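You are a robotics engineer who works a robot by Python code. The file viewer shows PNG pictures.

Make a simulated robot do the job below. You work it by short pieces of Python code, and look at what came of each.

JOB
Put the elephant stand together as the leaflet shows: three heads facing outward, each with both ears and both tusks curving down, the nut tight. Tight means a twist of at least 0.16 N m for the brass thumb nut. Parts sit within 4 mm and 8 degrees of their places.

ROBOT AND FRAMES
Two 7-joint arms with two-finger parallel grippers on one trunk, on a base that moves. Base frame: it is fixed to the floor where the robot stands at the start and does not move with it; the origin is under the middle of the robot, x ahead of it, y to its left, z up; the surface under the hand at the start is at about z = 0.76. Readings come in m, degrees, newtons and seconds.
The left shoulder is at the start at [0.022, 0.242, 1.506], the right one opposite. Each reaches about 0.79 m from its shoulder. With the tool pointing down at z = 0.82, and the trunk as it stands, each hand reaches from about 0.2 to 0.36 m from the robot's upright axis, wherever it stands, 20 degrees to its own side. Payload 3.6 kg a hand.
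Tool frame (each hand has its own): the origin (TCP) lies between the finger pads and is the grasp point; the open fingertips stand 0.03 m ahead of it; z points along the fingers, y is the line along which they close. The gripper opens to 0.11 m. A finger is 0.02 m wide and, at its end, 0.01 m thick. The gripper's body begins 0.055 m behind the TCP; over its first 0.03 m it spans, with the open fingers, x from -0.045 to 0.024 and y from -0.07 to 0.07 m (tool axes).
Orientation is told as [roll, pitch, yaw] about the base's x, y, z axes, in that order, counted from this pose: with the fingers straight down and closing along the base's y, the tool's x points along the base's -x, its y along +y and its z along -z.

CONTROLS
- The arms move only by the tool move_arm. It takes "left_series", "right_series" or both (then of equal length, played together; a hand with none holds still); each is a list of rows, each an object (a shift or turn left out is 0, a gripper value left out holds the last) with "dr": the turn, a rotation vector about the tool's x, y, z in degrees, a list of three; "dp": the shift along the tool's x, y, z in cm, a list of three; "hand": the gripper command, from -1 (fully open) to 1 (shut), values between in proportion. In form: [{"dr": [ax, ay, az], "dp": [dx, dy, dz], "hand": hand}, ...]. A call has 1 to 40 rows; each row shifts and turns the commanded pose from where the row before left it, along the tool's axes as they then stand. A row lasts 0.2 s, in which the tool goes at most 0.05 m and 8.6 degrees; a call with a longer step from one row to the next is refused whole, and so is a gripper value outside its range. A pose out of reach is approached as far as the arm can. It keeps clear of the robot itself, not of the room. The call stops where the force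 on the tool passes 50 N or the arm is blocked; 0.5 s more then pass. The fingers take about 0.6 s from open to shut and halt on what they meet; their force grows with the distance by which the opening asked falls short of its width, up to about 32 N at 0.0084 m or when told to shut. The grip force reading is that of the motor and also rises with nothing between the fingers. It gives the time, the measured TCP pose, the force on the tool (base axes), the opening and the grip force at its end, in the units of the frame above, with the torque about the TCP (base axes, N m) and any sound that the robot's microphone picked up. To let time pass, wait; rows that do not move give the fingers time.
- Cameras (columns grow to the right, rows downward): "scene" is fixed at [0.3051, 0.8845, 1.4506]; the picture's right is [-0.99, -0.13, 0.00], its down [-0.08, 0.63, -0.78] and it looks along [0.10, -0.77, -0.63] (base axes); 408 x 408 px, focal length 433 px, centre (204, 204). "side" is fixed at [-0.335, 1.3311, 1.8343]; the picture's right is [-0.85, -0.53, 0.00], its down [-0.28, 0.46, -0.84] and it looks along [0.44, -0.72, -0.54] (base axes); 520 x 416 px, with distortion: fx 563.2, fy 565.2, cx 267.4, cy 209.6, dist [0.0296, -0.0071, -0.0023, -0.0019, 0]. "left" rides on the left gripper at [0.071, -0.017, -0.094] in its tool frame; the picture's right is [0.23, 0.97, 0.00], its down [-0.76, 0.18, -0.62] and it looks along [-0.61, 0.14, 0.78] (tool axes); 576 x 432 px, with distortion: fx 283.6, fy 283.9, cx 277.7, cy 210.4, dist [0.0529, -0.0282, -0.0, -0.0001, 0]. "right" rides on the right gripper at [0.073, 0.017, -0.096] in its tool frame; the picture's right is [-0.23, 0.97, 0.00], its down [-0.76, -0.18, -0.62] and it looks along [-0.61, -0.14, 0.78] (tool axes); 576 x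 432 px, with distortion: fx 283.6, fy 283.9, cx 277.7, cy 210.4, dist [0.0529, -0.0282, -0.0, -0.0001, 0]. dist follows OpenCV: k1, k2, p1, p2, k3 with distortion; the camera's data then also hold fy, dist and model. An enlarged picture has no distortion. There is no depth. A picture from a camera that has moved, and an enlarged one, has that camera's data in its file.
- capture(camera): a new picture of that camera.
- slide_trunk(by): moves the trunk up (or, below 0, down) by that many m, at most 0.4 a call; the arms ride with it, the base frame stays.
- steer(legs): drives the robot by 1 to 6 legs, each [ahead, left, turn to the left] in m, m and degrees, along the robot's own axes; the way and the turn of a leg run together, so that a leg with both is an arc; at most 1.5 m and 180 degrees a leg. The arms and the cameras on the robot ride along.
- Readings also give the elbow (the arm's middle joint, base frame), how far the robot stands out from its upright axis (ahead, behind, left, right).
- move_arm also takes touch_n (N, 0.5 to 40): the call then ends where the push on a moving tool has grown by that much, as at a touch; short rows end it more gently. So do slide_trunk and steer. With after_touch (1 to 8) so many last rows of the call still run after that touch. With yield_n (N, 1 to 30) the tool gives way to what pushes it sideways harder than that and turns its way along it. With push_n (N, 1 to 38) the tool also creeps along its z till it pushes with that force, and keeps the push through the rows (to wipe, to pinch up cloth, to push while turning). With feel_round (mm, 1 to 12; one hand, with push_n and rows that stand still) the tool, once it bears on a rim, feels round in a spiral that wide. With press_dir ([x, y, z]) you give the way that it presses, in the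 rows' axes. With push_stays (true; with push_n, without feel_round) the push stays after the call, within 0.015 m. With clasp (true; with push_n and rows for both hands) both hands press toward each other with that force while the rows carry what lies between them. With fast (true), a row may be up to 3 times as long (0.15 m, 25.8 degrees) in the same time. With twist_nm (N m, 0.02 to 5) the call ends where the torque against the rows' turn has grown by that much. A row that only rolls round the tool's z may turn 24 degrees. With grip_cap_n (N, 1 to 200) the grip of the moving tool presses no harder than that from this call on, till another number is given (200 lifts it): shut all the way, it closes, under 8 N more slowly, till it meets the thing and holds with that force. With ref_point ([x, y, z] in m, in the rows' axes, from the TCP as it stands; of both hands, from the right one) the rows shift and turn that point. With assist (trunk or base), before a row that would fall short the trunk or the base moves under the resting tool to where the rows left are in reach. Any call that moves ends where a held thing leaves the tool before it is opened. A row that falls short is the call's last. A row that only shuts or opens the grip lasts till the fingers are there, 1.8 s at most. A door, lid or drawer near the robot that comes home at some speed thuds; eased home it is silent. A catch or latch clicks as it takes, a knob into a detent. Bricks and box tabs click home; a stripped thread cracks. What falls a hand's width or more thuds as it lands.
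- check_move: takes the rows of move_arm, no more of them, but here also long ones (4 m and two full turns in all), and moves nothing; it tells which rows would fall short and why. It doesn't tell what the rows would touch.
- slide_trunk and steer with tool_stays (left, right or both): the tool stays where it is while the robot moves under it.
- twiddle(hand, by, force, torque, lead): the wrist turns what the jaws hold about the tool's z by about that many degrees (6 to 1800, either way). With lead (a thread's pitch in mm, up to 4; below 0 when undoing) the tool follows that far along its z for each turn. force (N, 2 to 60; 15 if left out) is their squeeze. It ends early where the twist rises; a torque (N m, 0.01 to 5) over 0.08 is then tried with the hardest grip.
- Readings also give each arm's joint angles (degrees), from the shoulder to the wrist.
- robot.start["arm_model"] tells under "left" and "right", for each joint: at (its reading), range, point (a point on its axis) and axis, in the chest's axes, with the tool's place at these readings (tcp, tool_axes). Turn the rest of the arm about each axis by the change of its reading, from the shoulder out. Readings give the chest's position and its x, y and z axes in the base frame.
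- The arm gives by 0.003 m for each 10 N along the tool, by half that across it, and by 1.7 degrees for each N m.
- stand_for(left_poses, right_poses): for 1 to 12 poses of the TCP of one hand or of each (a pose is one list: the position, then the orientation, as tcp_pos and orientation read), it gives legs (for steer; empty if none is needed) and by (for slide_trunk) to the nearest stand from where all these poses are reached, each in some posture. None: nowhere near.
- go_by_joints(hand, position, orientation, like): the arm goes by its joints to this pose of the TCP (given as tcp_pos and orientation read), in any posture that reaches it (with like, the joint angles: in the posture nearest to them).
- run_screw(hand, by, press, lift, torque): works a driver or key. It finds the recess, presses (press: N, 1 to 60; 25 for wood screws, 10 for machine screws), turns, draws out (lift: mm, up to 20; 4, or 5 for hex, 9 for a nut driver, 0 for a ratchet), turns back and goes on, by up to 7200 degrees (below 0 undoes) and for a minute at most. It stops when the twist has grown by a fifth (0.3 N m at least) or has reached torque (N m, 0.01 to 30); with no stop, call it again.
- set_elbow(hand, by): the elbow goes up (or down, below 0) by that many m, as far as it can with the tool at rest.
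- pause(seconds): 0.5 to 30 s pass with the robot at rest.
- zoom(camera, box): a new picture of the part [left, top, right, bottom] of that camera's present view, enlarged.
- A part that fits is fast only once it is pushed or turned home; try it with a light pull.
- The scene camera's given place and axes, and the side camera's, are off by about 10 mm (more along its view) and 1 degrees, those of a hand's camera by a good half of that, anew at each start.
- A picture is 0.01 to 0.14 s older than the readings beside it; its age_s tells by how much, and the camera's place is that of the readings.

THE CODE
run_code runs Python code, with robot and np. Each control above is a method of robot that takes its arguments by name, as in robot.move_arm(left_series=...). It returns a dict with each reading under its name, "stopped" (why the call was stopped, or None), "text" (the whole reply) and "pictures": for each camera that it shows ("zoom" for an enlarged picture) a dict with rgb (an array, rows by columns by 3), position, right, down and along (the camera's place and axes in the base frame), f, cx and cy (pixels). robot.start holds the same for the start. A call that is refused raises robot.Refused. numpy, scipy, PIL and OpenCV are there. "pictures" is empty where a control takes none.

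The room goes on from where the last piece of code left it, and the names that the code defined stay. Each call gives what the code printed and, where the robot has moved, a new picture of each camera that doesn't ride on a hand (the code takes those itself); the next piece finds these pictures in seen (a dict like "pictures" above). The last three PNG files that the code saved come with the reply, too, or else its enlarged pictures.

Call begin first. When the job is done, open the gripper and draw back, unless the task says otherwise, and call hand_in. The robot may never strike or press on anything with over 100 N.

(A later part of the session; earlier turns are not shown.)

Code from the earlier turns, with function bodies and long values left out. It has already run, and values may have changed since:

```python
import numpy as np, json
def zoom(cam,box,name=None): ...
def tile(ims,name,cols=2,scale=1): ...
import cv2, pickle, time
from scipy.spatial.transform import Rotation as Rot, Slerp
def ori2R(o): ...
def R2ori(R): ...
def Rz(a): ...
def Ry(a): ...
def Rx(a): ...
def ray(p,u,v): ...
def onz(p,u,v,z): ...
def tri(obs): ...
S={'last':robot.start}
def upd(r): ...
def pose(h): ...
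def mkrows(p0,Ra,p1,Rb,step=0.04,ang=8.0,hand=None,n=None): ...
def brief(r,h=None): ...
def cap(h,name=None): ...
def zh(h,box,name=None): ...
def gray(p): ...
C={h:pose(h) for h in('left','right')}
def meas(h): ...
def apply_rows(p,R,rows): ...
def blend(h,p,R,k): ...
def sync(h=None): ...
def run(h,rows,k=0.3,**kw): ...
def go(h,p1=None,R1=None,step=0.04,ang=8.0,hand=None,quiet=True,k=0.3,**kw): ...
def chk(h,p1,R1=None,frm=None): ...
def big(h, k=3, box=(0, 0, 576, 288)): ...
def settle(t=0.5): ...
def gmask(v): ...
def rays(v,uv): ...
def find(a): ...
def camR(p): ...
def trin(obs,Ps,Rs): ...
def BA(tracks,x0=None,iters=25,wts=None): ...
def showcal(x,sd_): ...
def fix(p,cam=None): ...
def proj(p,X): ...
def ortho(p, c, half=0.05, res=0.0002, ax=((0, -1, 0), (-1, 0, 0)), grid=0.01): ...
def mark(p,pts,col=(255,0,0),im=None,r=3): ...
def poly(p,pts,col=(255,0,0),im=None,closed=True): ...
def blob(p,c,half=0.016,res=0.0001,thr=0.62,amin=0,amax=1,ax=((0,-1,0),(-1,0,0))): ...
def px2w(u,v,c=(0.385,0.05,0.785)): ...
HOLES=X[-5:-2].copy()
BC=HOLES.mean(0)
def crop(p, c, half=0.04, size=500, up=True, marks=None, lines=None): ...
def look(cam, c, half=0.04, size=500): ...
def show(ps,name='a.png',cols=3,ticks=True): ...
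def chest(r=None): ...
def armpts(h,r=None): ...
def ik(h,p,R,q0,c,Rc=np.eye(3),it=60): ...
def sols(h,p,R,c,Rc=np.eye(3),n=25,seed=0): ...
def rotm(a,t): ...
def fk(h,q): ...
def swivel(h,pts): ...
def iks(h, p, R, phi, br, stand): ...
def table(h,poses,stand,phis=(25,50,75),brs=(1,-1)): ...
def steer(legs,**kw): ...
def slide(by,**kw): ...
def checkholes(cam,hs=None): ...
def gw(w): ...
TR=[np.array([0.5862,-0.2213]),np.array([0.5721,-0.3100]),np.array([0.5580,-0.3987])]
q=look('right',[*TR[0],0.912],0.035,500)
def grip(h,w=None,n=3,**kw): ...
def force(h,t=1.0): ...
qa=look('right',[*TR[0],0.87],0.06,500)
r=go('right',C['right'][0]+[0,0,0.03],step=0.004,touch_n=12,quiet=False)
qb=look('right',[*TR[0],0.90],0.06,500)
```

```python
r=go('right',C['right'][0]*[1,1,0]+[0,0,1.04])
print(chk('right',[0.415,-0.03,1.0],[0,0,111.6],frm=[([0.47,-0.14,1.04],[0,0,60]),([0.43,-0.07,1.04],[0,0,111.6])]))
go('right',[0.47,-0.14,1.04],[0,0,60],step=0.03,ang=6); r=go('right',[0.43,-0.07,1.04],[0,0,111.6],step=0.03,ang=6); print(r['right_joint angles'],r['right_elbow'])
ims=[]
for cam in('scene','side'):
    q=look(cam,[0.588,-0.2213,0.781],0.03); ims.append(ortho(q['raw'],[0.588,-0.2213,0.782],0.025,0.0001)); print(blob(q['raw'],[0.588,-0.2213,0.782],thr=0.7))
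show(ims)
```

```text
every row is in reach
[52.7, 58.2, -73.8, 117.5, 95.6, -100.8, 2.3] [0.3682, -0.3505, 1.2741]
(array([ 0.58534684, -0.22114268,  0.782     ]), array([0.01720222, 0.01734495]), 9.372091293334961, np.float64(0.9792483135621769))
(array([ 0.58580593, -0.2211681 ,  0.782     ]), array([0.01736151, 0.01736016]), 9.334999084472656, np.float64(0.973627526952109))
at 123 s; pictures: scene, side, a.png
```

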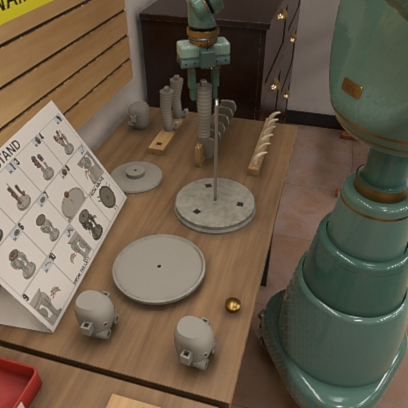

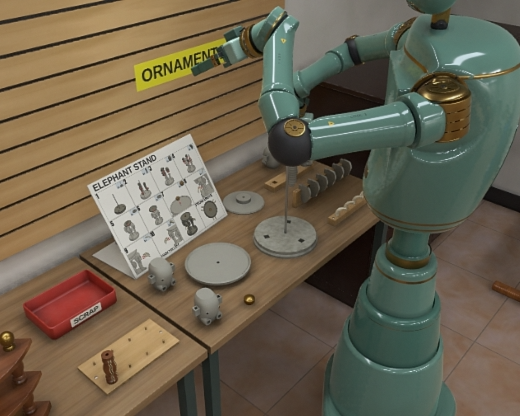

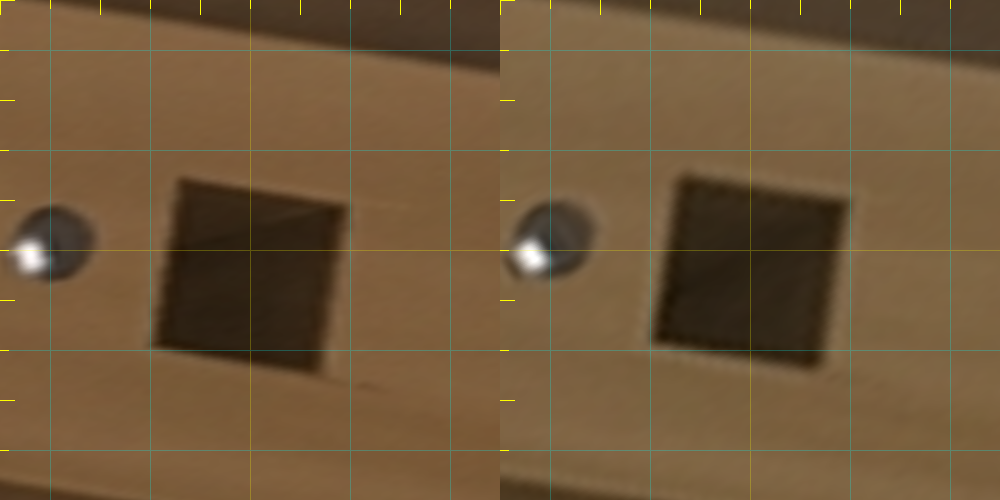

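```python
def boxedges(c,R,half,z0,z1):
    hx,hy=(half,half) if np.isscalar(half) else half
    P=[np.array(c)+R@np.array([a*hx,b*hy,z]) for z in(z0,z1) for a,b in((1,1),(1,-1),(-1,-1),(-1,1))]
    return [[P[0],P[1],P[2],P[3],P[0]],[P[4],P[5],P[6],P[7],P[4]]]+[[P[i],P[i+4]] for i in range(4)]
def draw(q,lines,col=(255,0,0),im=None,alpha=0.6):
    base=(q['rgb'] if im is None else im); o=base.copy()
    for l in lines: poly(q,l,col,o,closed=False)
    return cv2.addWeighted(o,alpha,base,1-alpha,0)
def enh(q,g=None):
    im=q['rgb'].astype(np.float32); lo,hi=np.percentile(im,0.3),np.percentile(im,99.5)
    q=dict(q); q['rgb']=np.clip((im-lo)/(hi-lo)*255,0,255).astype(np.uint8); return q
HA=[51.62,-68.38,171.62]
i=1; h0=HOLES[i]; yaw=HA[i]+180+0.35
go('right',[h0[0],h0[1],0.99],[0,0,yaw],step=0.02,touch_n=5)
r=go('right',[h0[0],h0[1],0.936],[0,0,yaw],step=0.01,touch_n=4,quiet=False); settle(); print(r['right_elbow'])
def pegview(h0,ang,zb,cams=('scene','side'),off=(0,0,0)):
    ims=[]
    for cam in cams:
        q=enh(look(cam,h0+[0,0,0.01],0.025,600)); c=np.array([h0[0],h0[1],zb])+off
        im=draw(q,boxedges(c,Rz(ang),0.008,0.002,0.016)); im=draw(q,boxedges(h0,Rz(ang),0.0082,0,0)[:1],(0,255,0),im); ims.append(im)
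    return ims
show(pegview(h0,HA[i],0.790))
```

```text
right p [ 0.4129 -0.0233  0.9356] o [0.1, -0.2, 112.1] F [0.3, 0.6, -1.6] T [0.0, -0.01, 0.0] w 0.0411 g 32.0 stop None
   err mm [ 0.6 -1.2 -0.4] deg 0.26
[0.3611, -0.296, 1.2096]
at 129 s; pictures: scene, side, a.png
```

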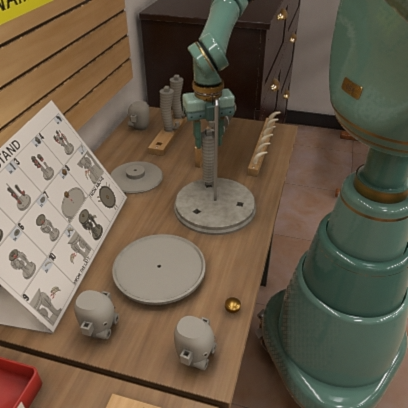

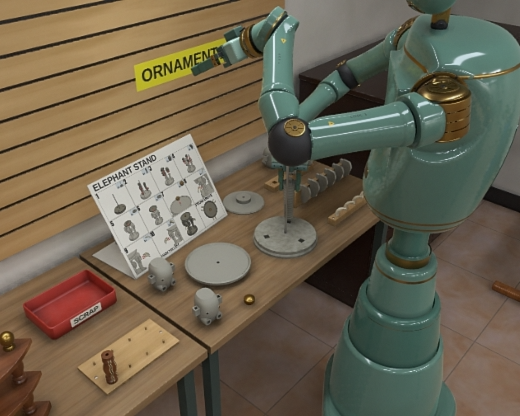

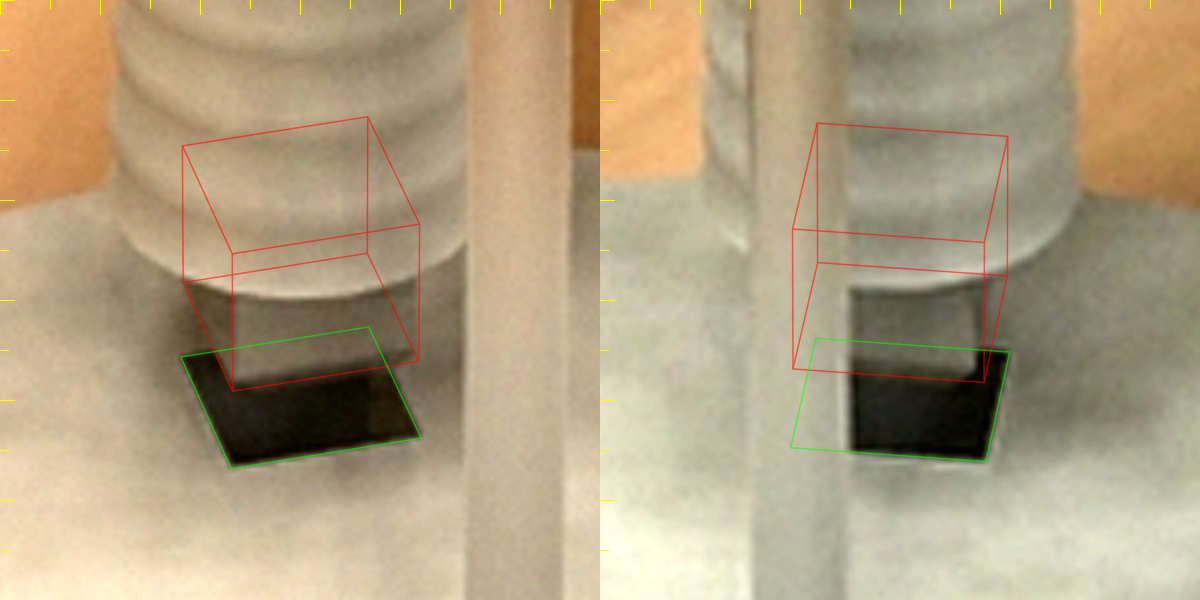

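```python
def stepin(h,d,n,fmax=8,t=0.6,verbose=True):
    d=np.array(d,float); u=d/np.linalg.norm(d)
    for k in range(n):
        r=go(h,C[h][0]+d,k=0.0); F,T=force(h,t)
        if verbose: print(np.round(meas(h)[0]*1000,1),'cmd',np.round(C[h][0]*1000,1),'F',F,'T',T,S['last'][h+'_gripper_width'],[l for l in r['text'].split('\n') if 'sound' in l or 'click' in l])
        if -(F@u)>fmax or r['stopped']: return False
    return True
stepin('right',[0,0,-0.003],7,fmax=7)
show(pegview(h0,HA[i],0.7842-0.016))
```

```text
[413.2 -22.5 933.4] cmd [412.5 -22.5 932.9] F [-0.2 -1.3 -1.2] T [-0.03  0.02 -0.03] 0.0411 []
[412.8 -22.3 930. ] cmd [412.5 -22.5 929.9] F [ 0.4 -0.9 -2.6] T [ 0.   -0.01  0.  ] 0.0411 []
[412.1 -22.3 926.7] cmd [412.5 -22.5 926.9] F [ 0.  -0.5 -0.1] T [-0.11 -0.04 -0.03] 0.0411 []
[413.8 -21.5 923.2] cmd [412.5 -22.5 923.9] F [ 0.5 -0.9 -1.7] T [-0.03  0.   -0.02] 0.0411 []
[412.  -22.7 920.6] cmd [412.5 -22.5 920.9] F [-0.5  0.3 -1.3] T [-0.06  0.11 -0.03] 0.0411 []
[412.6 -22.5 919.4] cmd [412.5 -22.5 917.9] F [-0.8 -0.4 -1.8] T [-0.02  0.1   0.  ] 0.0411 []
[413.5 -22.7 915.4] cmd [412.5 -22.5 914.9] F [-0.7 -0.5 -0.7] T [-0.05  0.13 -0.02] 0.0411 []
at 138 s; pictures: scene, side, a.png
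```

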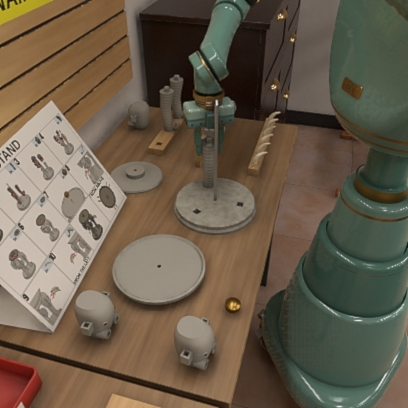

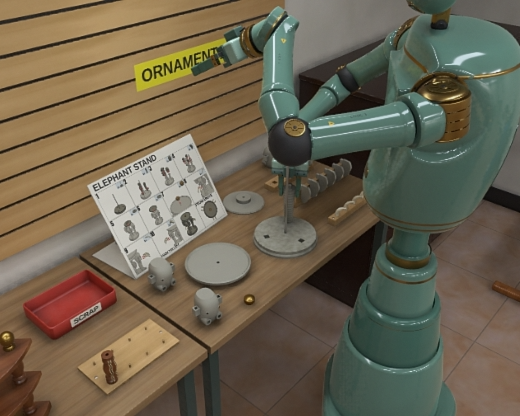

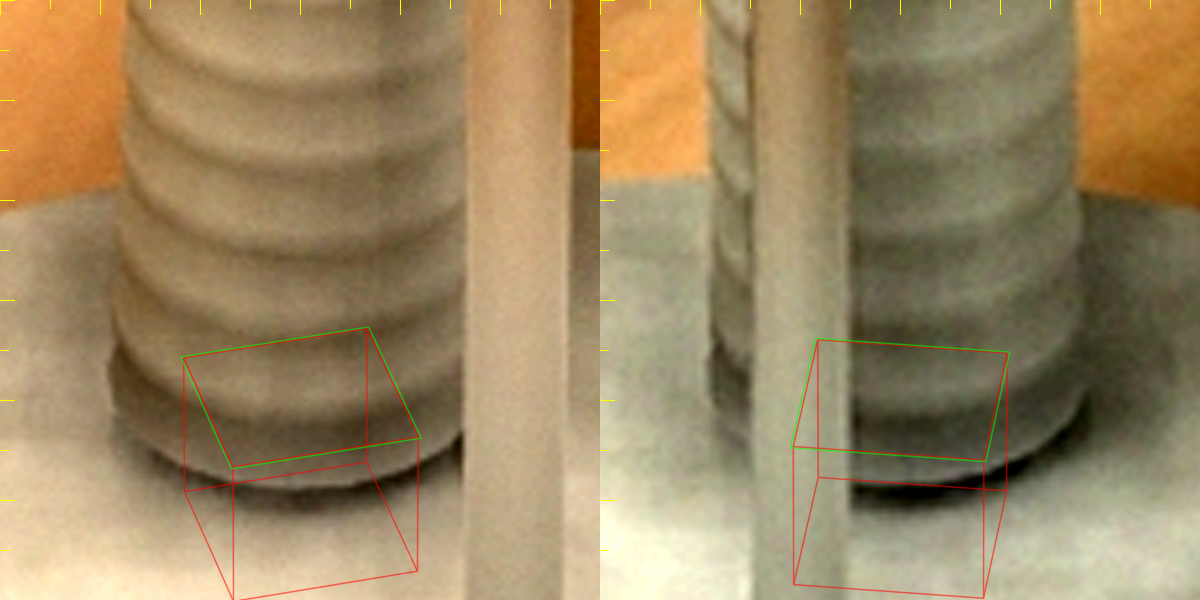

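```python
stepin('right',[0,0,-0.001],9,fmax=13)
print(S['last']['text'])
show(pegview(h0,HA[i],0.7842-0.016))
```

```text
[412.9 -23.4 914.9] cmd [412.5 -22.5 913.9] F [-1.4  0.1 -1. ] T [-0.07  0.11  0.02] 0.0411 []
[412.2 -22.6 912.9] cmd [412.5 -22.5 912.9] F [-0.8  0.5 -2.1] T [-0.04  0.1  -0.04] 0.0411 []
[412.2 -22.6 912.9] cmd [412.5 -22.5 911.9] F [ 0.  -0.5  1.1] T [-0.06  0.09 -0.01] 0.0411 []
[412.3 -22.6 912.9] cmd [412.5 -22.5 910.9] F [-0.8 -0.3  3.2] T [-0.05  0.16 -0.03] 0.0411 []
[412.4 -22.6 912.8] cmd [412.5 -22.5 909.9] F [-0.7 -1.   7.5] T [-0.1   0.19  0.  ] 0.0411 []
[412.4 -22.5 912.8] cmd [412.5 -22.5 908.9] F [-0.3 -1.4  8.1] T [-0.1   0.18  0.03] 0.0411 []
right p [ 0.4125 -0.0225  0.9128] o [0.1, 0.0, 112.2] F [-0.8, -2.9, 11.8] T [-0.15, 0.28, -0.02] w 0.0411 g 32.0 stop None
   err mm [ 0.  -0.   4.9] deg 0.21
[412.5 -22.4 912.8] cmd [412.5 -22.5 907.9] F [-1.4 -2.8 11.3] T [-0.1   0.22  0.01] 0.0411 []
right p [ 0.4124 -0.0224  0.9128] o [0.1, 0.0, 112.2] F [-0.7, -3.3, 14.0] T [-0.16, 0.22, 0.02] w 0.0411 g 32.3 stop None
   err mm [-0.1  0.1  5.9] deg 0.21
[412.1 -22.2 912.9] cmd [412.4 -22.4 912.8] F [-1.2 -2.5 13.1] T [-0.14  0.24  0.  ] 0.0411 []
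clock: 145.3
left_tcp_pos: [0.4513, 0.2798, 1.4005]
left_orientation: [0.2, -59.9, 0.1]
left_wrist_force: [-1.2, 0.0, 0.4]
left_mean force: [0.01, 0.2, 0.26]
left_wrist_torque: [0.02, 0.03, -0.03]
left_gripper_width: 0.1099
left_grasp_force: 0.0
left_joint angles: [83.3, 26.9, -58.8, 112.4, 74.4, -97.7, 80.0]
left_elbow: [0.1308, 0.4799, 1.3581]
right_tcp_pos: [0.4121, -0.0222, 0.9129]
right_orientation: [0.0, 0.0, 112.2]
right_wrist_force: [-1.2, -2.5, 13.1]
right_mean force: [-0.53, -2.58, 14.58]
right_wrist_torque: [-0.14, 0.24, 0.0]
right_gripper_width: 0.0411
right_grasp_force: 32.4
right_joint angles: [42.2, 42.8, -77.8, 99.0, 76.7, -88.2, -3.2]
right_elbow: [0.356, -0.2914, 1.1981]
trunk travel left (down, up): [-0.498, 0.265]
robot x, y, heading: [-0.0065, 0.0192, 25.0]
stands out: [0.577, 0.307, 0.432, 0.503]
chest position: [0.0043, 0.0241, 1.3847]
chest axes: [[0.9058, 0.4228, -0.0278], [-0.423, 0.9062, -0.0001], [0.0251, 0.0119, 0.9996]]
at 145 s; pictures: scene, side, a.png
```

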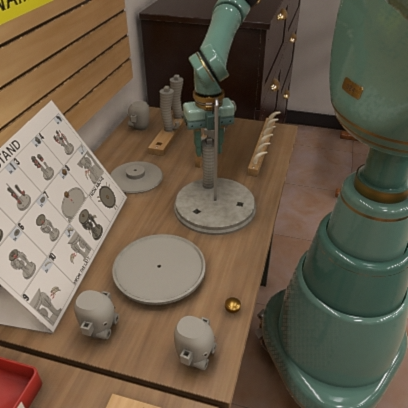

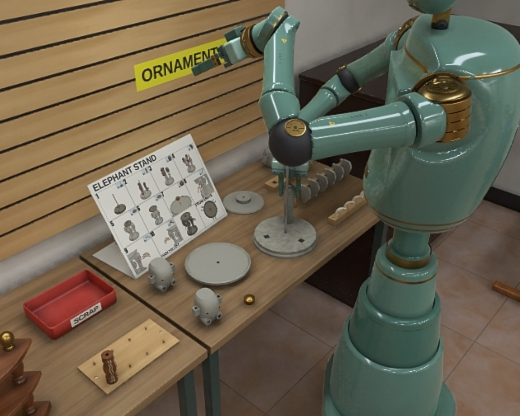

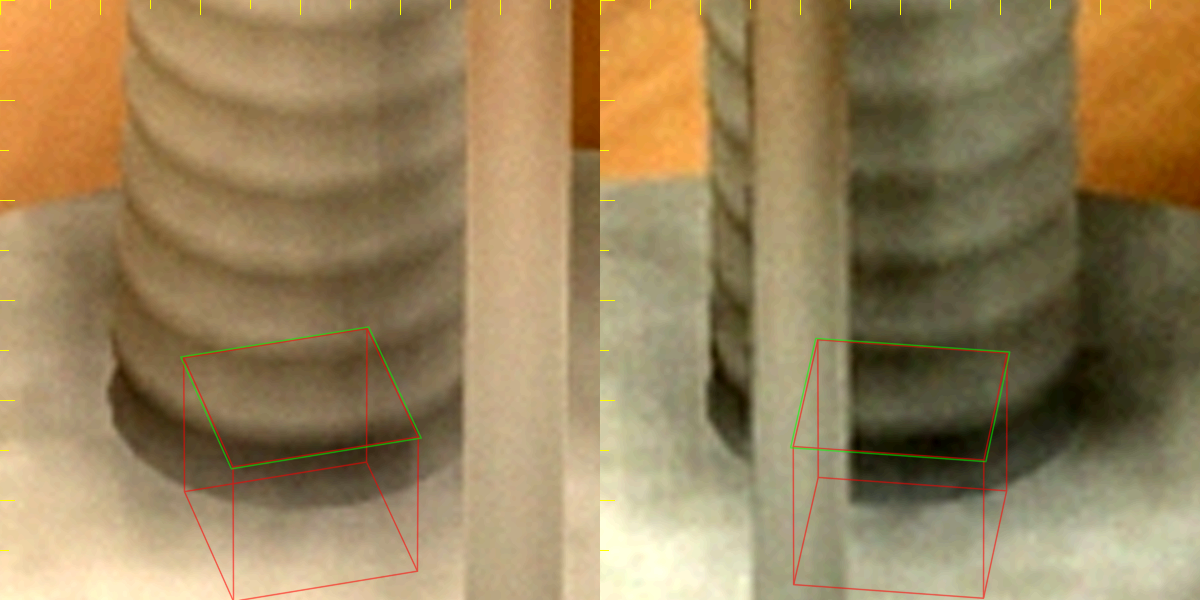

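```python
C['right']=(np.array([0.4125,-0.0225,0.9069]),C['right'][1])
def run(h,rows,k=0.3,**kw):
    r=None
    for i in range(0,len(rows),40):
        r=upd(robot.move_arm(**{h+'_series':rows[i:i+40]},**kw))
        p,R=apply_rows(*C[h],rows[i:i+40]); pm,Rm=meas(h); F=np.linalg.norm(r[h+'_wrist_force'])
        bad=np.linalg.norm(pm-p)>0.005+0.0004*F or np.degrees(Rot.from_matrix(R.T@Rm).magnitude())>2.5
        if r['stopped'] or bad or any(a in kw for a in('push_n','yield_n','ref_point')): sync(h)
        else: blend(h,p,R,k if F<4.5 else 0)
        for l in r['text'].split('\n'):
            if l.startswith('sound') or 'heard' in l or 'click' in l or 'thud' in l: print('   >>',l)
        if r['stopped']: break
    return r
def go(h,p1=None,R1=None,step=0.04,ang=8.0,hand=None,quiet=True,k=0.3,**kw):
    p0,Ra=C[h]
    p1=p0 if p1 is None else np.array(p1,float)
    if R1 is None: R1=Ra
    R1=np.array(R1,float)
    if R1.shape==(3,): R1=ori2R(R1)
    r=run(h,mkrows(p0,Ra,p1,R1,step,ang,hand),k=k,**kw)
    p,R=meas(h)
    e=np.linalg.norm(p-p1); ea=np.degrees(Rot.from_matrix(R.T@R1).magnitude())
    if not quiet or r['stopped'] or e>0.004+0.0004*np.linalg.norm(r[h+'_wrist_force']) or ea>1.5:
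        brief(r,h); print('   err mm',((p-p1)*1000).round(1),'deg %.2f'%ea)
    return r
def force(h,t=1.0):
    r=upd(robot.pause(seconds=t)); return np.array(r.get(h+'_mean force',r[h+'_wrist_force'])),np.array(r[h+'_wrist_torque'])
stepin('right',[0,0,0.002],5,fmax=6)
stepin('right',[0,0,-0.002],5,fmax=7)
```

```text
[412.3 -22.1 912.9] cmd [412.5 -22.5 908.9] F [-0.71 -1.86  8.4 ] T [-0.12  0.23  0.  ] 0.0411 []
[412.3 -22.2 912.9] cmd [412.5 -22.5 910.9] F [-1.03 -1.31  3.35] T [-0.06  0.15  0.02] 0.0411 []
[412.2 -22.3 912.9] cmd [412.5 -22.5 912.9] F [-0.62  0.06 -1.66] T [-0.03  0.13  0.01] 0.0411 []
[412.3 -21.9 914. ] cmd [412.5 -22.5 914.9] F [-0.75 -0.06 -1.87] T [-0.05  0.18 -0.03] 0.0411 []
[412.9 -22.2 917. ] cmd [412.5 -22.5 916.9] F [-1.08 -0.22 -1.71] T [-0.06  0.19  0.02] 0.0411 []
[412.7 -22.4 916.2] cmd [412.5 -22.5 914.9] F [-0.78 -0.1  -1.7 ] T [-0.01  0.15 -0.02] 0.0411 []
[412.7 -22.5 913.9] cmd [412.5 -22.5 912.9] F [-0.42 -0.36 -1.08] T [-0.09  0.13 -0.01] 0.0411 []
[412.7 -22.5 913.8] cmd [412.5 -22.5 910.9] F [-0.97 -0.84  3.55] T [-0.1   0.15  0.04] 0.0411 []
[412.8 -22.3 913.7] cmd [412.5 -22.5 908.9] F [-1.31 -2.21  8.65] T [-0.11  0.23 -0.04] 0.0411 []
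at 155 s; pictures: scene, side
```

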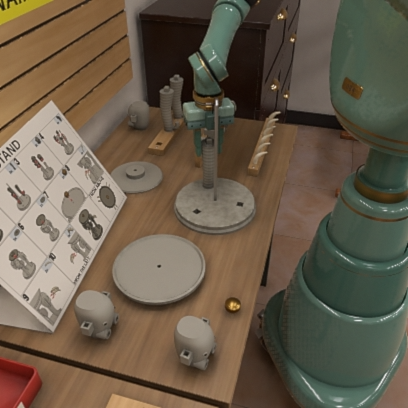

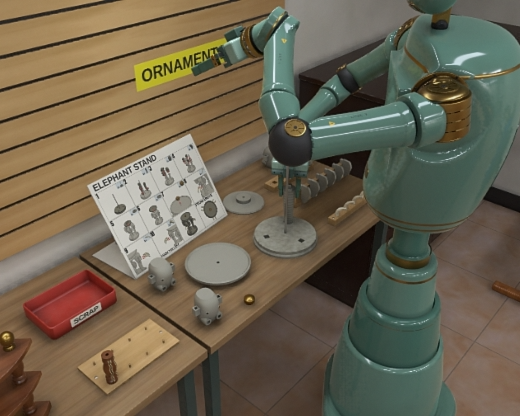

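```python
go('right',C['right'][0]+[0,0,0.003],k=0)
grip('right',0.07)
go('right',C['right'][0]+[0,0,0.05],step=0.015,touch_n=5)
go('right',[0.43,-0.07,1.04],step=0.03)
go('right',[0.47,-0.14,1.04],[0,0,60])
def pick_trunk(xy):
    t=chk('right',[*xy,0.912],[0,0,-9.3],frm=[([*xy,1.04],[0,0,-9.3])]); print(t); assert t.startswith('every')
    go('right',[*xy,1.04],[0,0,-9.3],hand=gw(0.07)); go('right',[*xy,0.97],[0,0,-9.3]); settle()
    q=look('right',[*xy,0.912],0.035,500)
    return [q,ortho(q['raw'],[*xy,0.912],0.03,0.00012)]
TR=[np.array([0.5855,-0.2212])+k*0.09*np.array([-np.sin(np.radians(9.3)),-np.cos(np.radians(9.3))]) for k in range(3)]; print(TR)
show(pick_trunk(TR[1])+[look('scene',HOLES[1]+[0,0,0.07],0.09)]); brief(S['last'],'right'); print(C['right'][0])
```

```text
[array([ 0.5855, -0.2212]), array([ 0.57095566, -0.31001701]), array([ 0.55641131, -0.39883403])]
every row is in reach
right p [ 0.5722 -0.3121  0.9708] o [-0.1, -0.2, -9.3] F [-0.3, -0.3, -0.1] T [0.0, -0.03, 0.02] w 0.0698 g 0.0 stop None
[ 0.57138896 -0.31070191  0.97021   ]
at 166 s; pictures: scene, side, a.png
```

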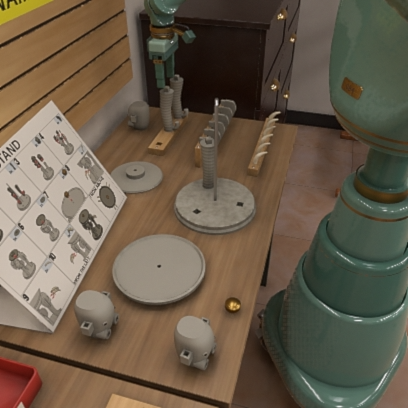

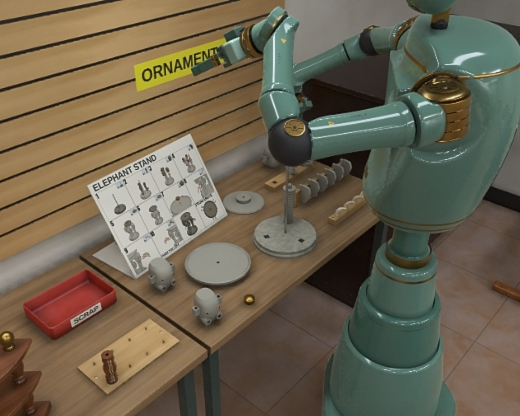

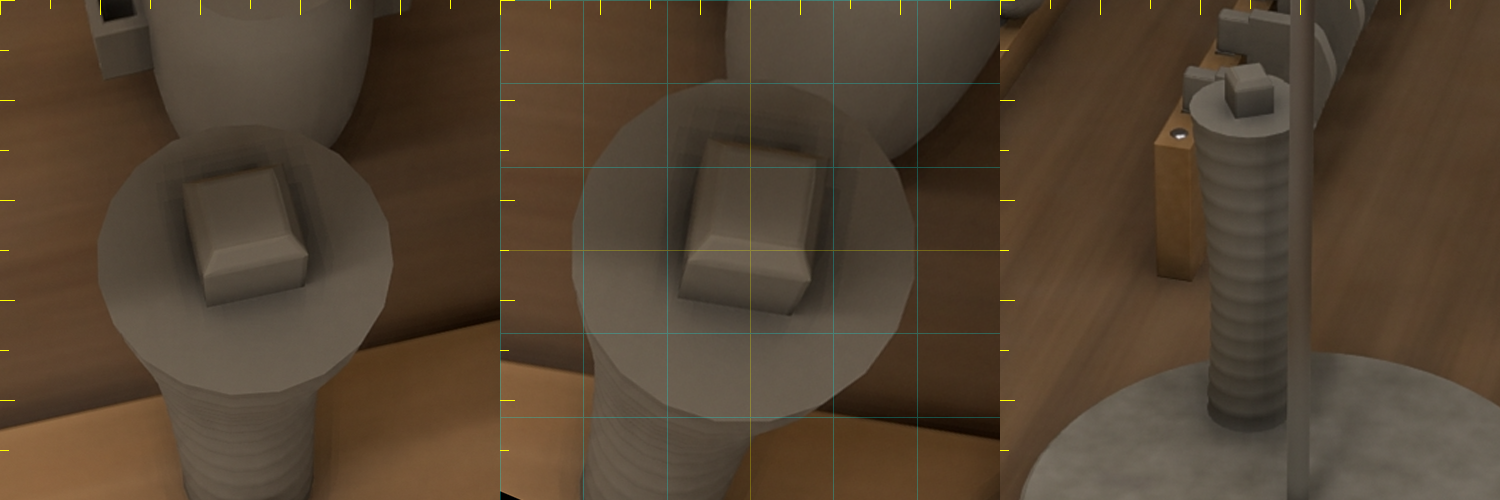

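```python
def grab_trunk(xy):
    r=go('right',[*xy,0.912],[0,0,-9.3],step=0.015,touch_n=5,k=0.15); assert not r['stopped']
    r=grip('right'); brief(r,'right'); print(force('right')); g=C['right'][0].copy()
    r=go('right',C['right'][0]+[0,0,0.03],step=0.004,touch_n=12,k=0.1); assert not r['stopped']
    r=go('right',C['right'][0]*[1,1,0]+[0,0,1.04],k=0.1); print(force('right'),r['right_gripper_width'],g)
grab_trunk(TR[1]+[0.0003,0])
i=2; h0=HOLES[i]; yaw=HA[i]-180
t=chk('right',[h0[0],h0[1],0.912],[0,0,yaw],frm=[([0.32,-0.12,1.04],[0,0,yaw]),([h0[0]-0.005,h0[1],1.04],[0,0,yaw])]); print(t)
if t.startswith('every'):
    go('right',[0.32,-0.12,1.04],[0,0,yaw],step=0.03,k=0.15); r=go('right',[h0[0]-0.005,h0[1],1.04],step=0.02,k=0.15); print(r['right_elbow'])
    go('right',[h0[0],h0[1],0.99],[0,0,yaw],step=0.02,touch_n=5,k=0.15)
    r=go('right',[h0[0],h0[1],0.935],[0,0,yaw],step=0.01,touch_n=4,quiet=False,k=0.15); settle(); print(r['right_elbow'],C['right'][0])
    show(pegview(h0,HA[i],0.790))
```

```text
right p [ 0.5709 -0.3092  0.9145] o [-0.1, 0.0, -9.3] F [0.4, 0.1, 0.8] T [0.01, 0.05, 0.0] w 0.0409 g 32.0 stop None
(array([-0.51, -0.34,  1.23]), array([0.02, 0.05, 0.01]))
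(array([-0.06,  0.09, -1.94]), array([ 0.01, -0.01,  0.  ])) 0.041 [ 0.57111808 -0.30986552  0.9122365 ]
every row is in reach
[0.3927, -0.2303, 1.2316]
right p [0.324  0.0461 0.9338] o [-0.2, -0.3, -8.4] F [-0.2, -0.6, -1.8] T [-0.02, -0.01, 0.0] w 0.041 g 32.0 stop None
   err mm [-1.5 -0.5 -1.2] deg 0.36
[0.3571, -0.2345, 1.18] [0.32526758 0.04656056 0.93482   ]
at 187 s; pictures: scene, side, a.png
```

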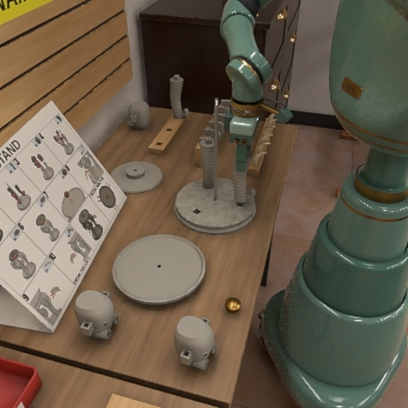

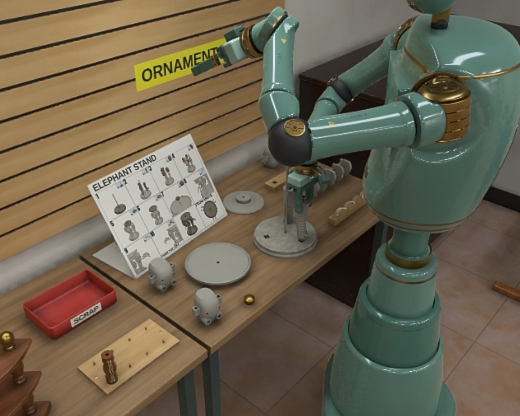

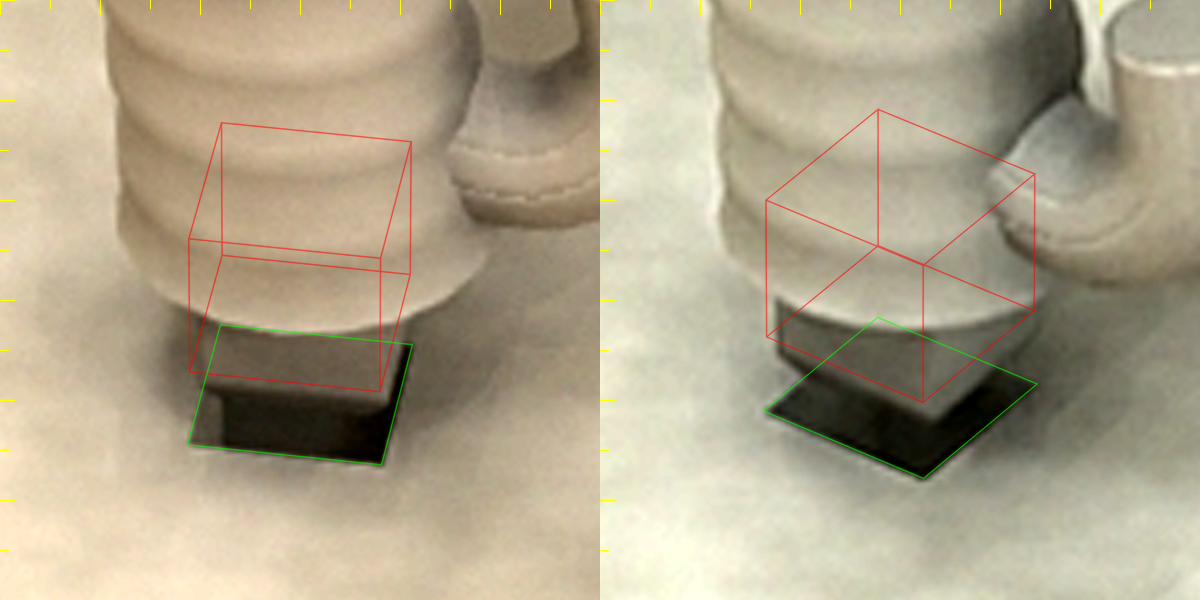

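```python
go('right',C['right'][0]+[0.0007,0,0],k=0)
ok=stepin('right',[0,0,-0.003],7,fmax=5)
if ok: stepin('right',[0,0,-0.0015],5,fmax=7)
show(pegview(h0,HA[i],0.7842-0.016))
```

```text
[325.4  47.2 932.3] cmd [326.   46.6 931.8] F [ 0.13 -0.21 -1.71] T [ 0.   -0.02 -0.02] 0.041 []
[325.6  47.9 930. ] cmd [326.   46.6 928.8] F [ 0.13 -0.17 -1.75] T [-0.03 -0.02  0.01] 0.041 []
[327.2  47.3 925.5] cmd [326.   46.6 925.8] F [-0.32  0.36 -1.85] T [0.06 0.02 0.  ] 0.041 []
[325.6  47.1 922.3] cmd [326.   46.6 922.8] F [ 0.08  0.57 -1.46] T [ 0.06 -0.06 -0.04] 0.041 []
[325.4  45.7 919.7] cmd [326.   46.6 919.8] F [-0.38  0.23 -1.61] T [ 0.01  0.01 -0.02] 0.041 []
[325.8  47.2 917.2] cmd [326.   46.6 916.8] F [ 0.26  0.34 -1.76] T [0. 0. 0.] 0.041 []
[326.9  47.9 914.8] cmd [326.   46.6 913.8] F [-0.09 -0.22  1.26] T [0.   0.05 0.01] 0.041 []
[326.9  47.4 914.8] cmd [326.   46.6 912.3] F [-0.68  0.1   6.26] T [0.04 0.01 0.02] 0.041 []
[326.9  47.9 914.8] cmd [326.   46.6 910.8] F [-0.84 -1.5   9.32] T [-0.08 -0.01 -0.01] 0.041 []
at 197 s; pictures: scene, side, a.png
```

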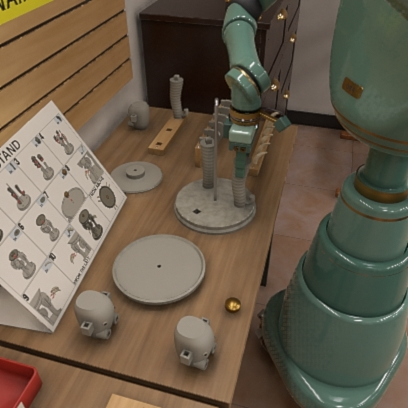

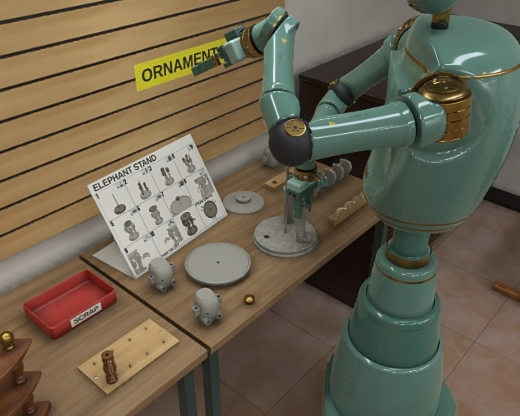

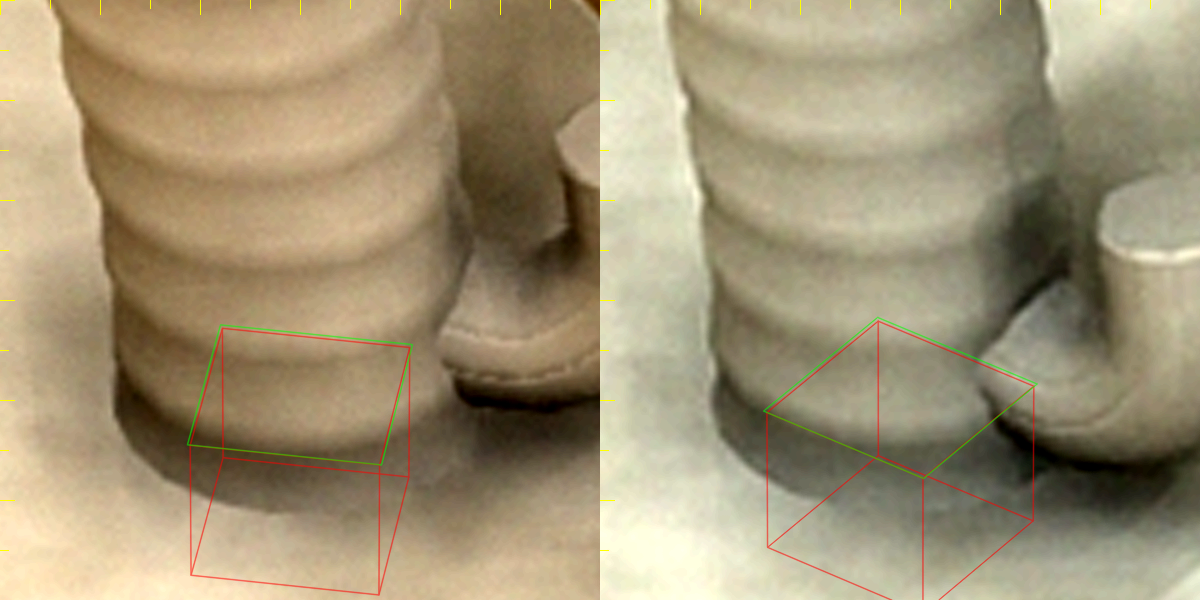

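```python
go('right',C['right'][0]+[0,0,0.0025],k=0)
grip('right',0.07)
go('right',C['right'][0]+[0,0,0.05],step=0.015,touch_n=5)
go('right',[0.31,0.04,1.10],step=0.03)
go('right',[0.36,-0.14,1.10],step=0.04)
show(pick_trunk(TR[2])+[look('scene',BC+[0,0,0.07],0.11)]); brief(S['last'],'right'); print(C['right'][0])
```

```text
every row is in reach
right p [ 0.5557 -0.4002  0.9687] o [-0.2, -0.1, -9.3] F [0.0, -0.4, -0.1] T [-0.01, 0.01, 0.0] w 0.0697 g 0.1 stop None
[ 0.55619792 -0.39921382  0.96958   ]
at 208 s; pictures: scene, side, a.png
```

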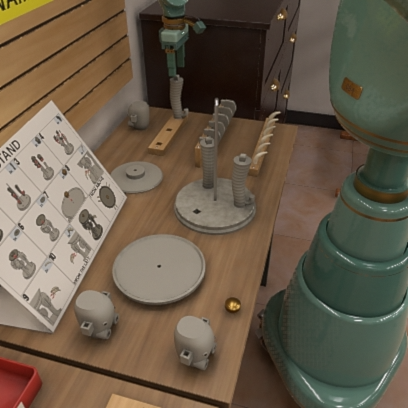

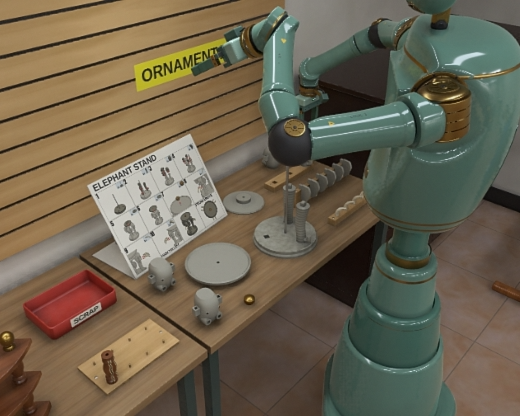

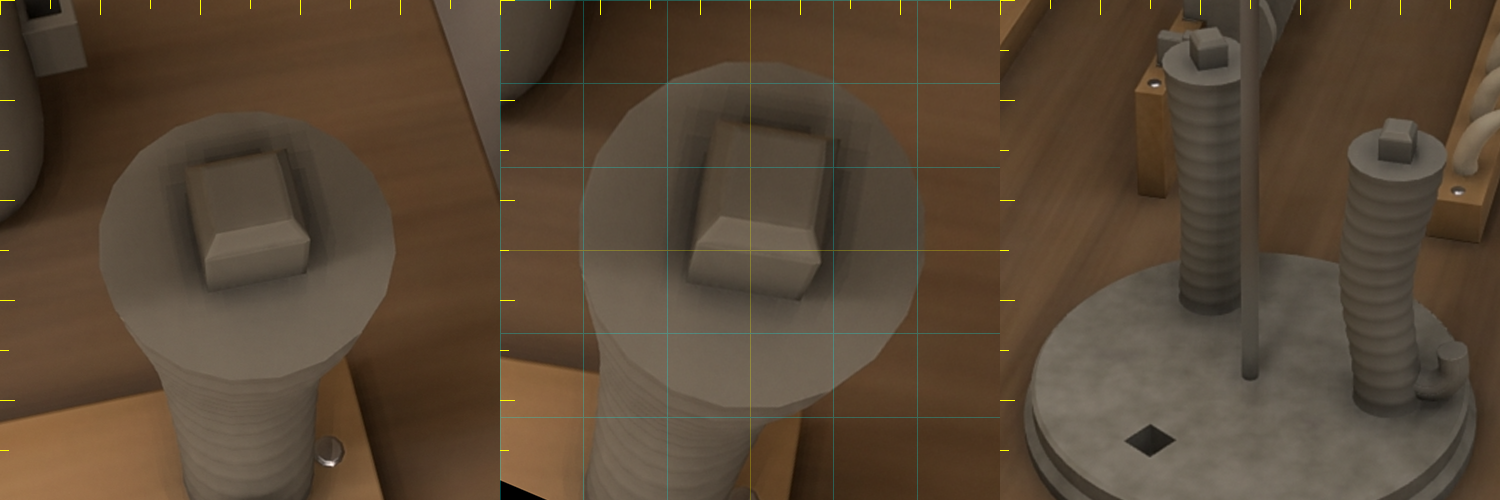

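```python
grab_trunk(np.array([0.5579,-0.3988]))
i=0; h0=HOLES[i]; yaw=HA[i]+180
way=[([0.52,-0.15,1.06],[0,0,90]),([0.51,0.0,1.06],[0,0,170]),([0.49,0.10,1.06],[0,0,yaw]),([h0[0]+0.003,h0[1]+0.004,1.04],[0,0,yaw])]
t=chk('right',[h0[0],h0[1],0.912],[0,0,yaw],frm=way); print(t)
if t.startswith('every'):
    for p_,o_ in way: r=go('right',p_,o_,step=0.03,ang=7,k=0.15); print(r['right_elbow'],r['right_joint angles'])
    r=go('right',[h0[0],h0[1],0.98],[0,0,yaw],step=0.02,touch_n=5,k=0.15); print(r['right_elbow'])
    show([look('scene',[0.39,0.037,1.07],0.12),look('side',[0.39,0.037,1.07],0.12)])
```

```text
right p [ 0.5566 -0.3982  0.9128] o [0.5, -0.1, -9.4] F [0.6, -0.6, 1.9] T [0.05, -0.05, -0.05] w 0.0408 g 31.7 stop None
(array([0.87, 0.17, 1.42]), array([ 0.05, -0.06, -0.03]))
(array([-0.02,  0.05, -1.34]), array([-0.01, -0.02,  0.02])) 0.0408 [ 0.5575135 -0.39874    0.912053 ]
every row is in reach
[0.3528, -0.3814, 1.3068] [56.2, 66.7, -70.5, 103.3, 102.7, -95.9, -0.4]
[0.4024, -0.2692, 1.2687] [60.2, 43.2, -70.5, 96.0, 101.8, -107.9, -61.6]
[0.4085, -0.1768, 1.2491] [61.9, 26.0, -70.0, 85.0, 100.7, -113.5, -115.6]
[0.4044, -0.1964, 1.2322] [57.9, 28.7, -73.5, 97.1, 97.8, -112.3, -106.2]
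[0.383, -0.1984, 1.2029]
at 229 s; pictures: scene, side, a.png
```

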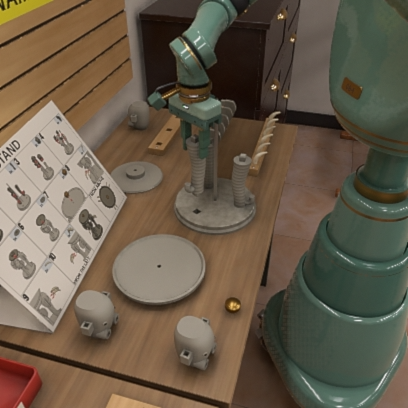

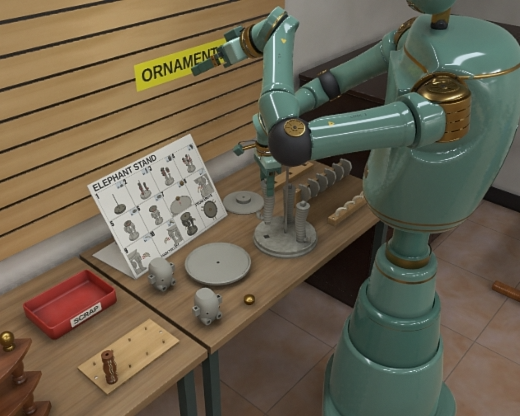

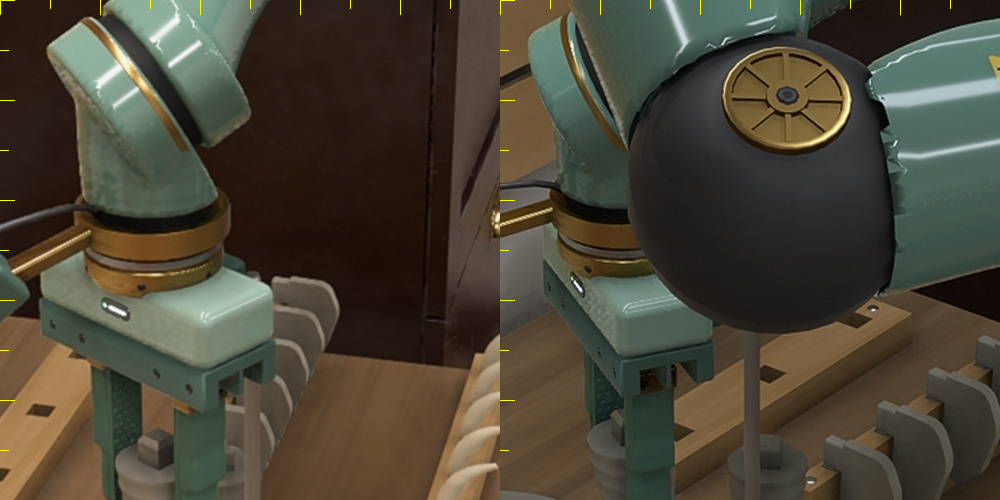

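```python
r=go('right',[h0[0],h0[1],0.935],[0,0,yaw],step=0.01,touch_n=4,quiet=False,k=0.15); settle(); print(r['right_elbow'],C['right'][0])
show(pegview(h0,HA[i],0.789)+[look('scene',[0.39,0.037,1.07],0.08,600)])
```

```text
right p [0.4283 0.0875 0.9348] o [0.0, -0.3, -128.6] F [-0.2, 0.5, -2.1] T [0.02, 0.0, -0.01] w 0.0408 g 32.4 stop None
   err mm [-0.1  0.1 -0.2] deg 0.37
[0.3688, -0.1908, 1.186] [0.42836836 0.08744709 0.93497   ]
at 232 s; pictures: scene, side, a.png
```

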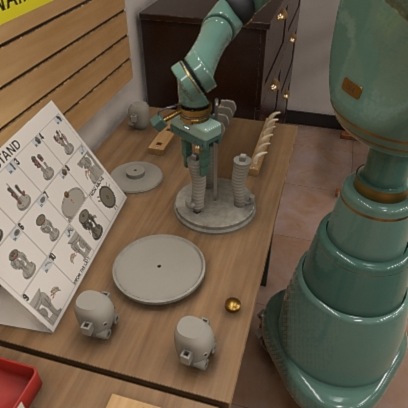

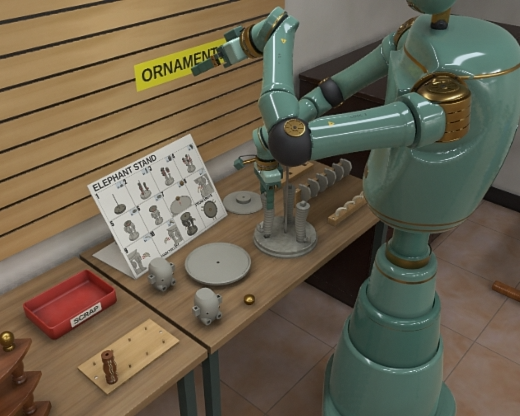

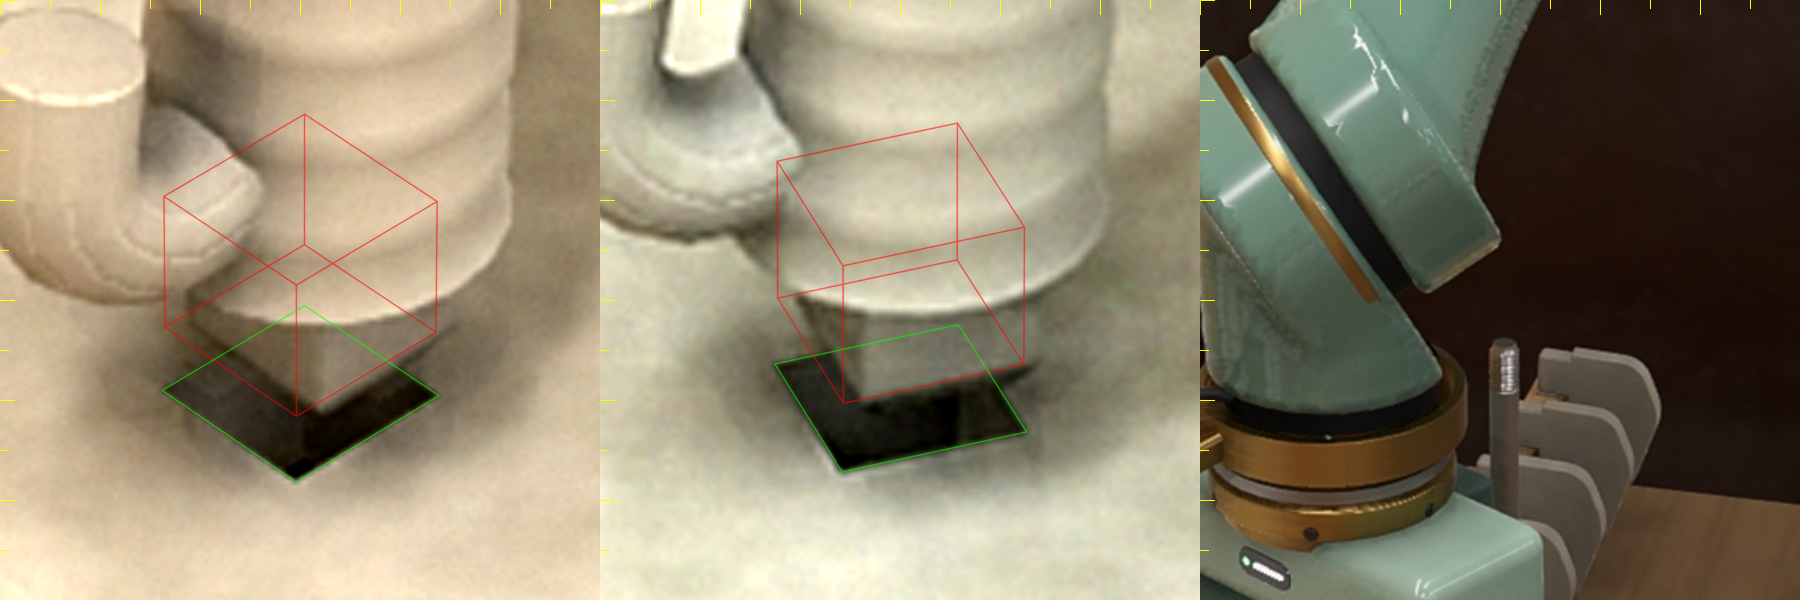

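```python
go('right',C['right'][0]+[0.002,-0.0003,0],k=0)
ims=pegview(h0,HA[i],0.789,cams=('scene',))
ok=stepin('right',[0,0,-0.003],7,fmax=5)
if ok: stepin('right',[0,0,-0.0015],5,fmax=7)
show(ims+pegview(h0,HA[i],0.7842-0.016))
```

```text
[429.7  86.3 933.5] cmd [430.4  87.1 932. ] F [-0.07  0.04 -1.54] T [-0.01  0.01 -0.01] 0.0408 []
[429.6  86.4 930.1] cmd [430.4  87.1 929. ] F [-0.12 -0.05 -1.51] T [-0.02  0.   -0.04] 0.0408 []
[430.6  89.5 926.6] cmd [430.4  87.1 926. ] F [-0.09 -0.13 -1.32] T [-0.02  0.   -0.01] 0.0408 []
[429.9  86.8 923.7] cmd [430.4  87.1 923. ] F [-0.05  0.11 -1.61] T [ 0.07 -0.02  0.  ] 0.0408 []
[430.6  87.8 920.2] cmd [430.4  87.1 920. ] F [ 0.07  0.14 -1.6 ] T [-0.02  0.01 -0.01] 0.0408 []
[430.9  87.4 917.6] cmd [430.4  87.1 917. ] F [ 0.03  0.1  -1.61] T [-0.02 -0.01 -0.03] 0.0408 []
[430.2  86.6 916.1] cmd [430.4  87.1 914. ] F [-0.19 -0.05 -1.11] T [0.01 0.   0.  ] 0.0408 []
[430.4  86.2 916.1] cmd [430.4  87.1 912.5] F [-0.94  0.49  3.62] T [0.03 0.   0.  ] 0.0408 []
[430.5  86.8 916.1] cmd [430.4  87.1 911. ] F [-1.28 -0.85  5.73] T [-0.07  0.11 -0.02] 0.0408 []
[430.   86.6 916.1] cmd [430.4  87.1 909.5] F [-0.63 -0.53 10.19] T [-0.06 -0.03  0.  ] 0.0408 []
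at 243 s; pictures: scene, side, a.png
```

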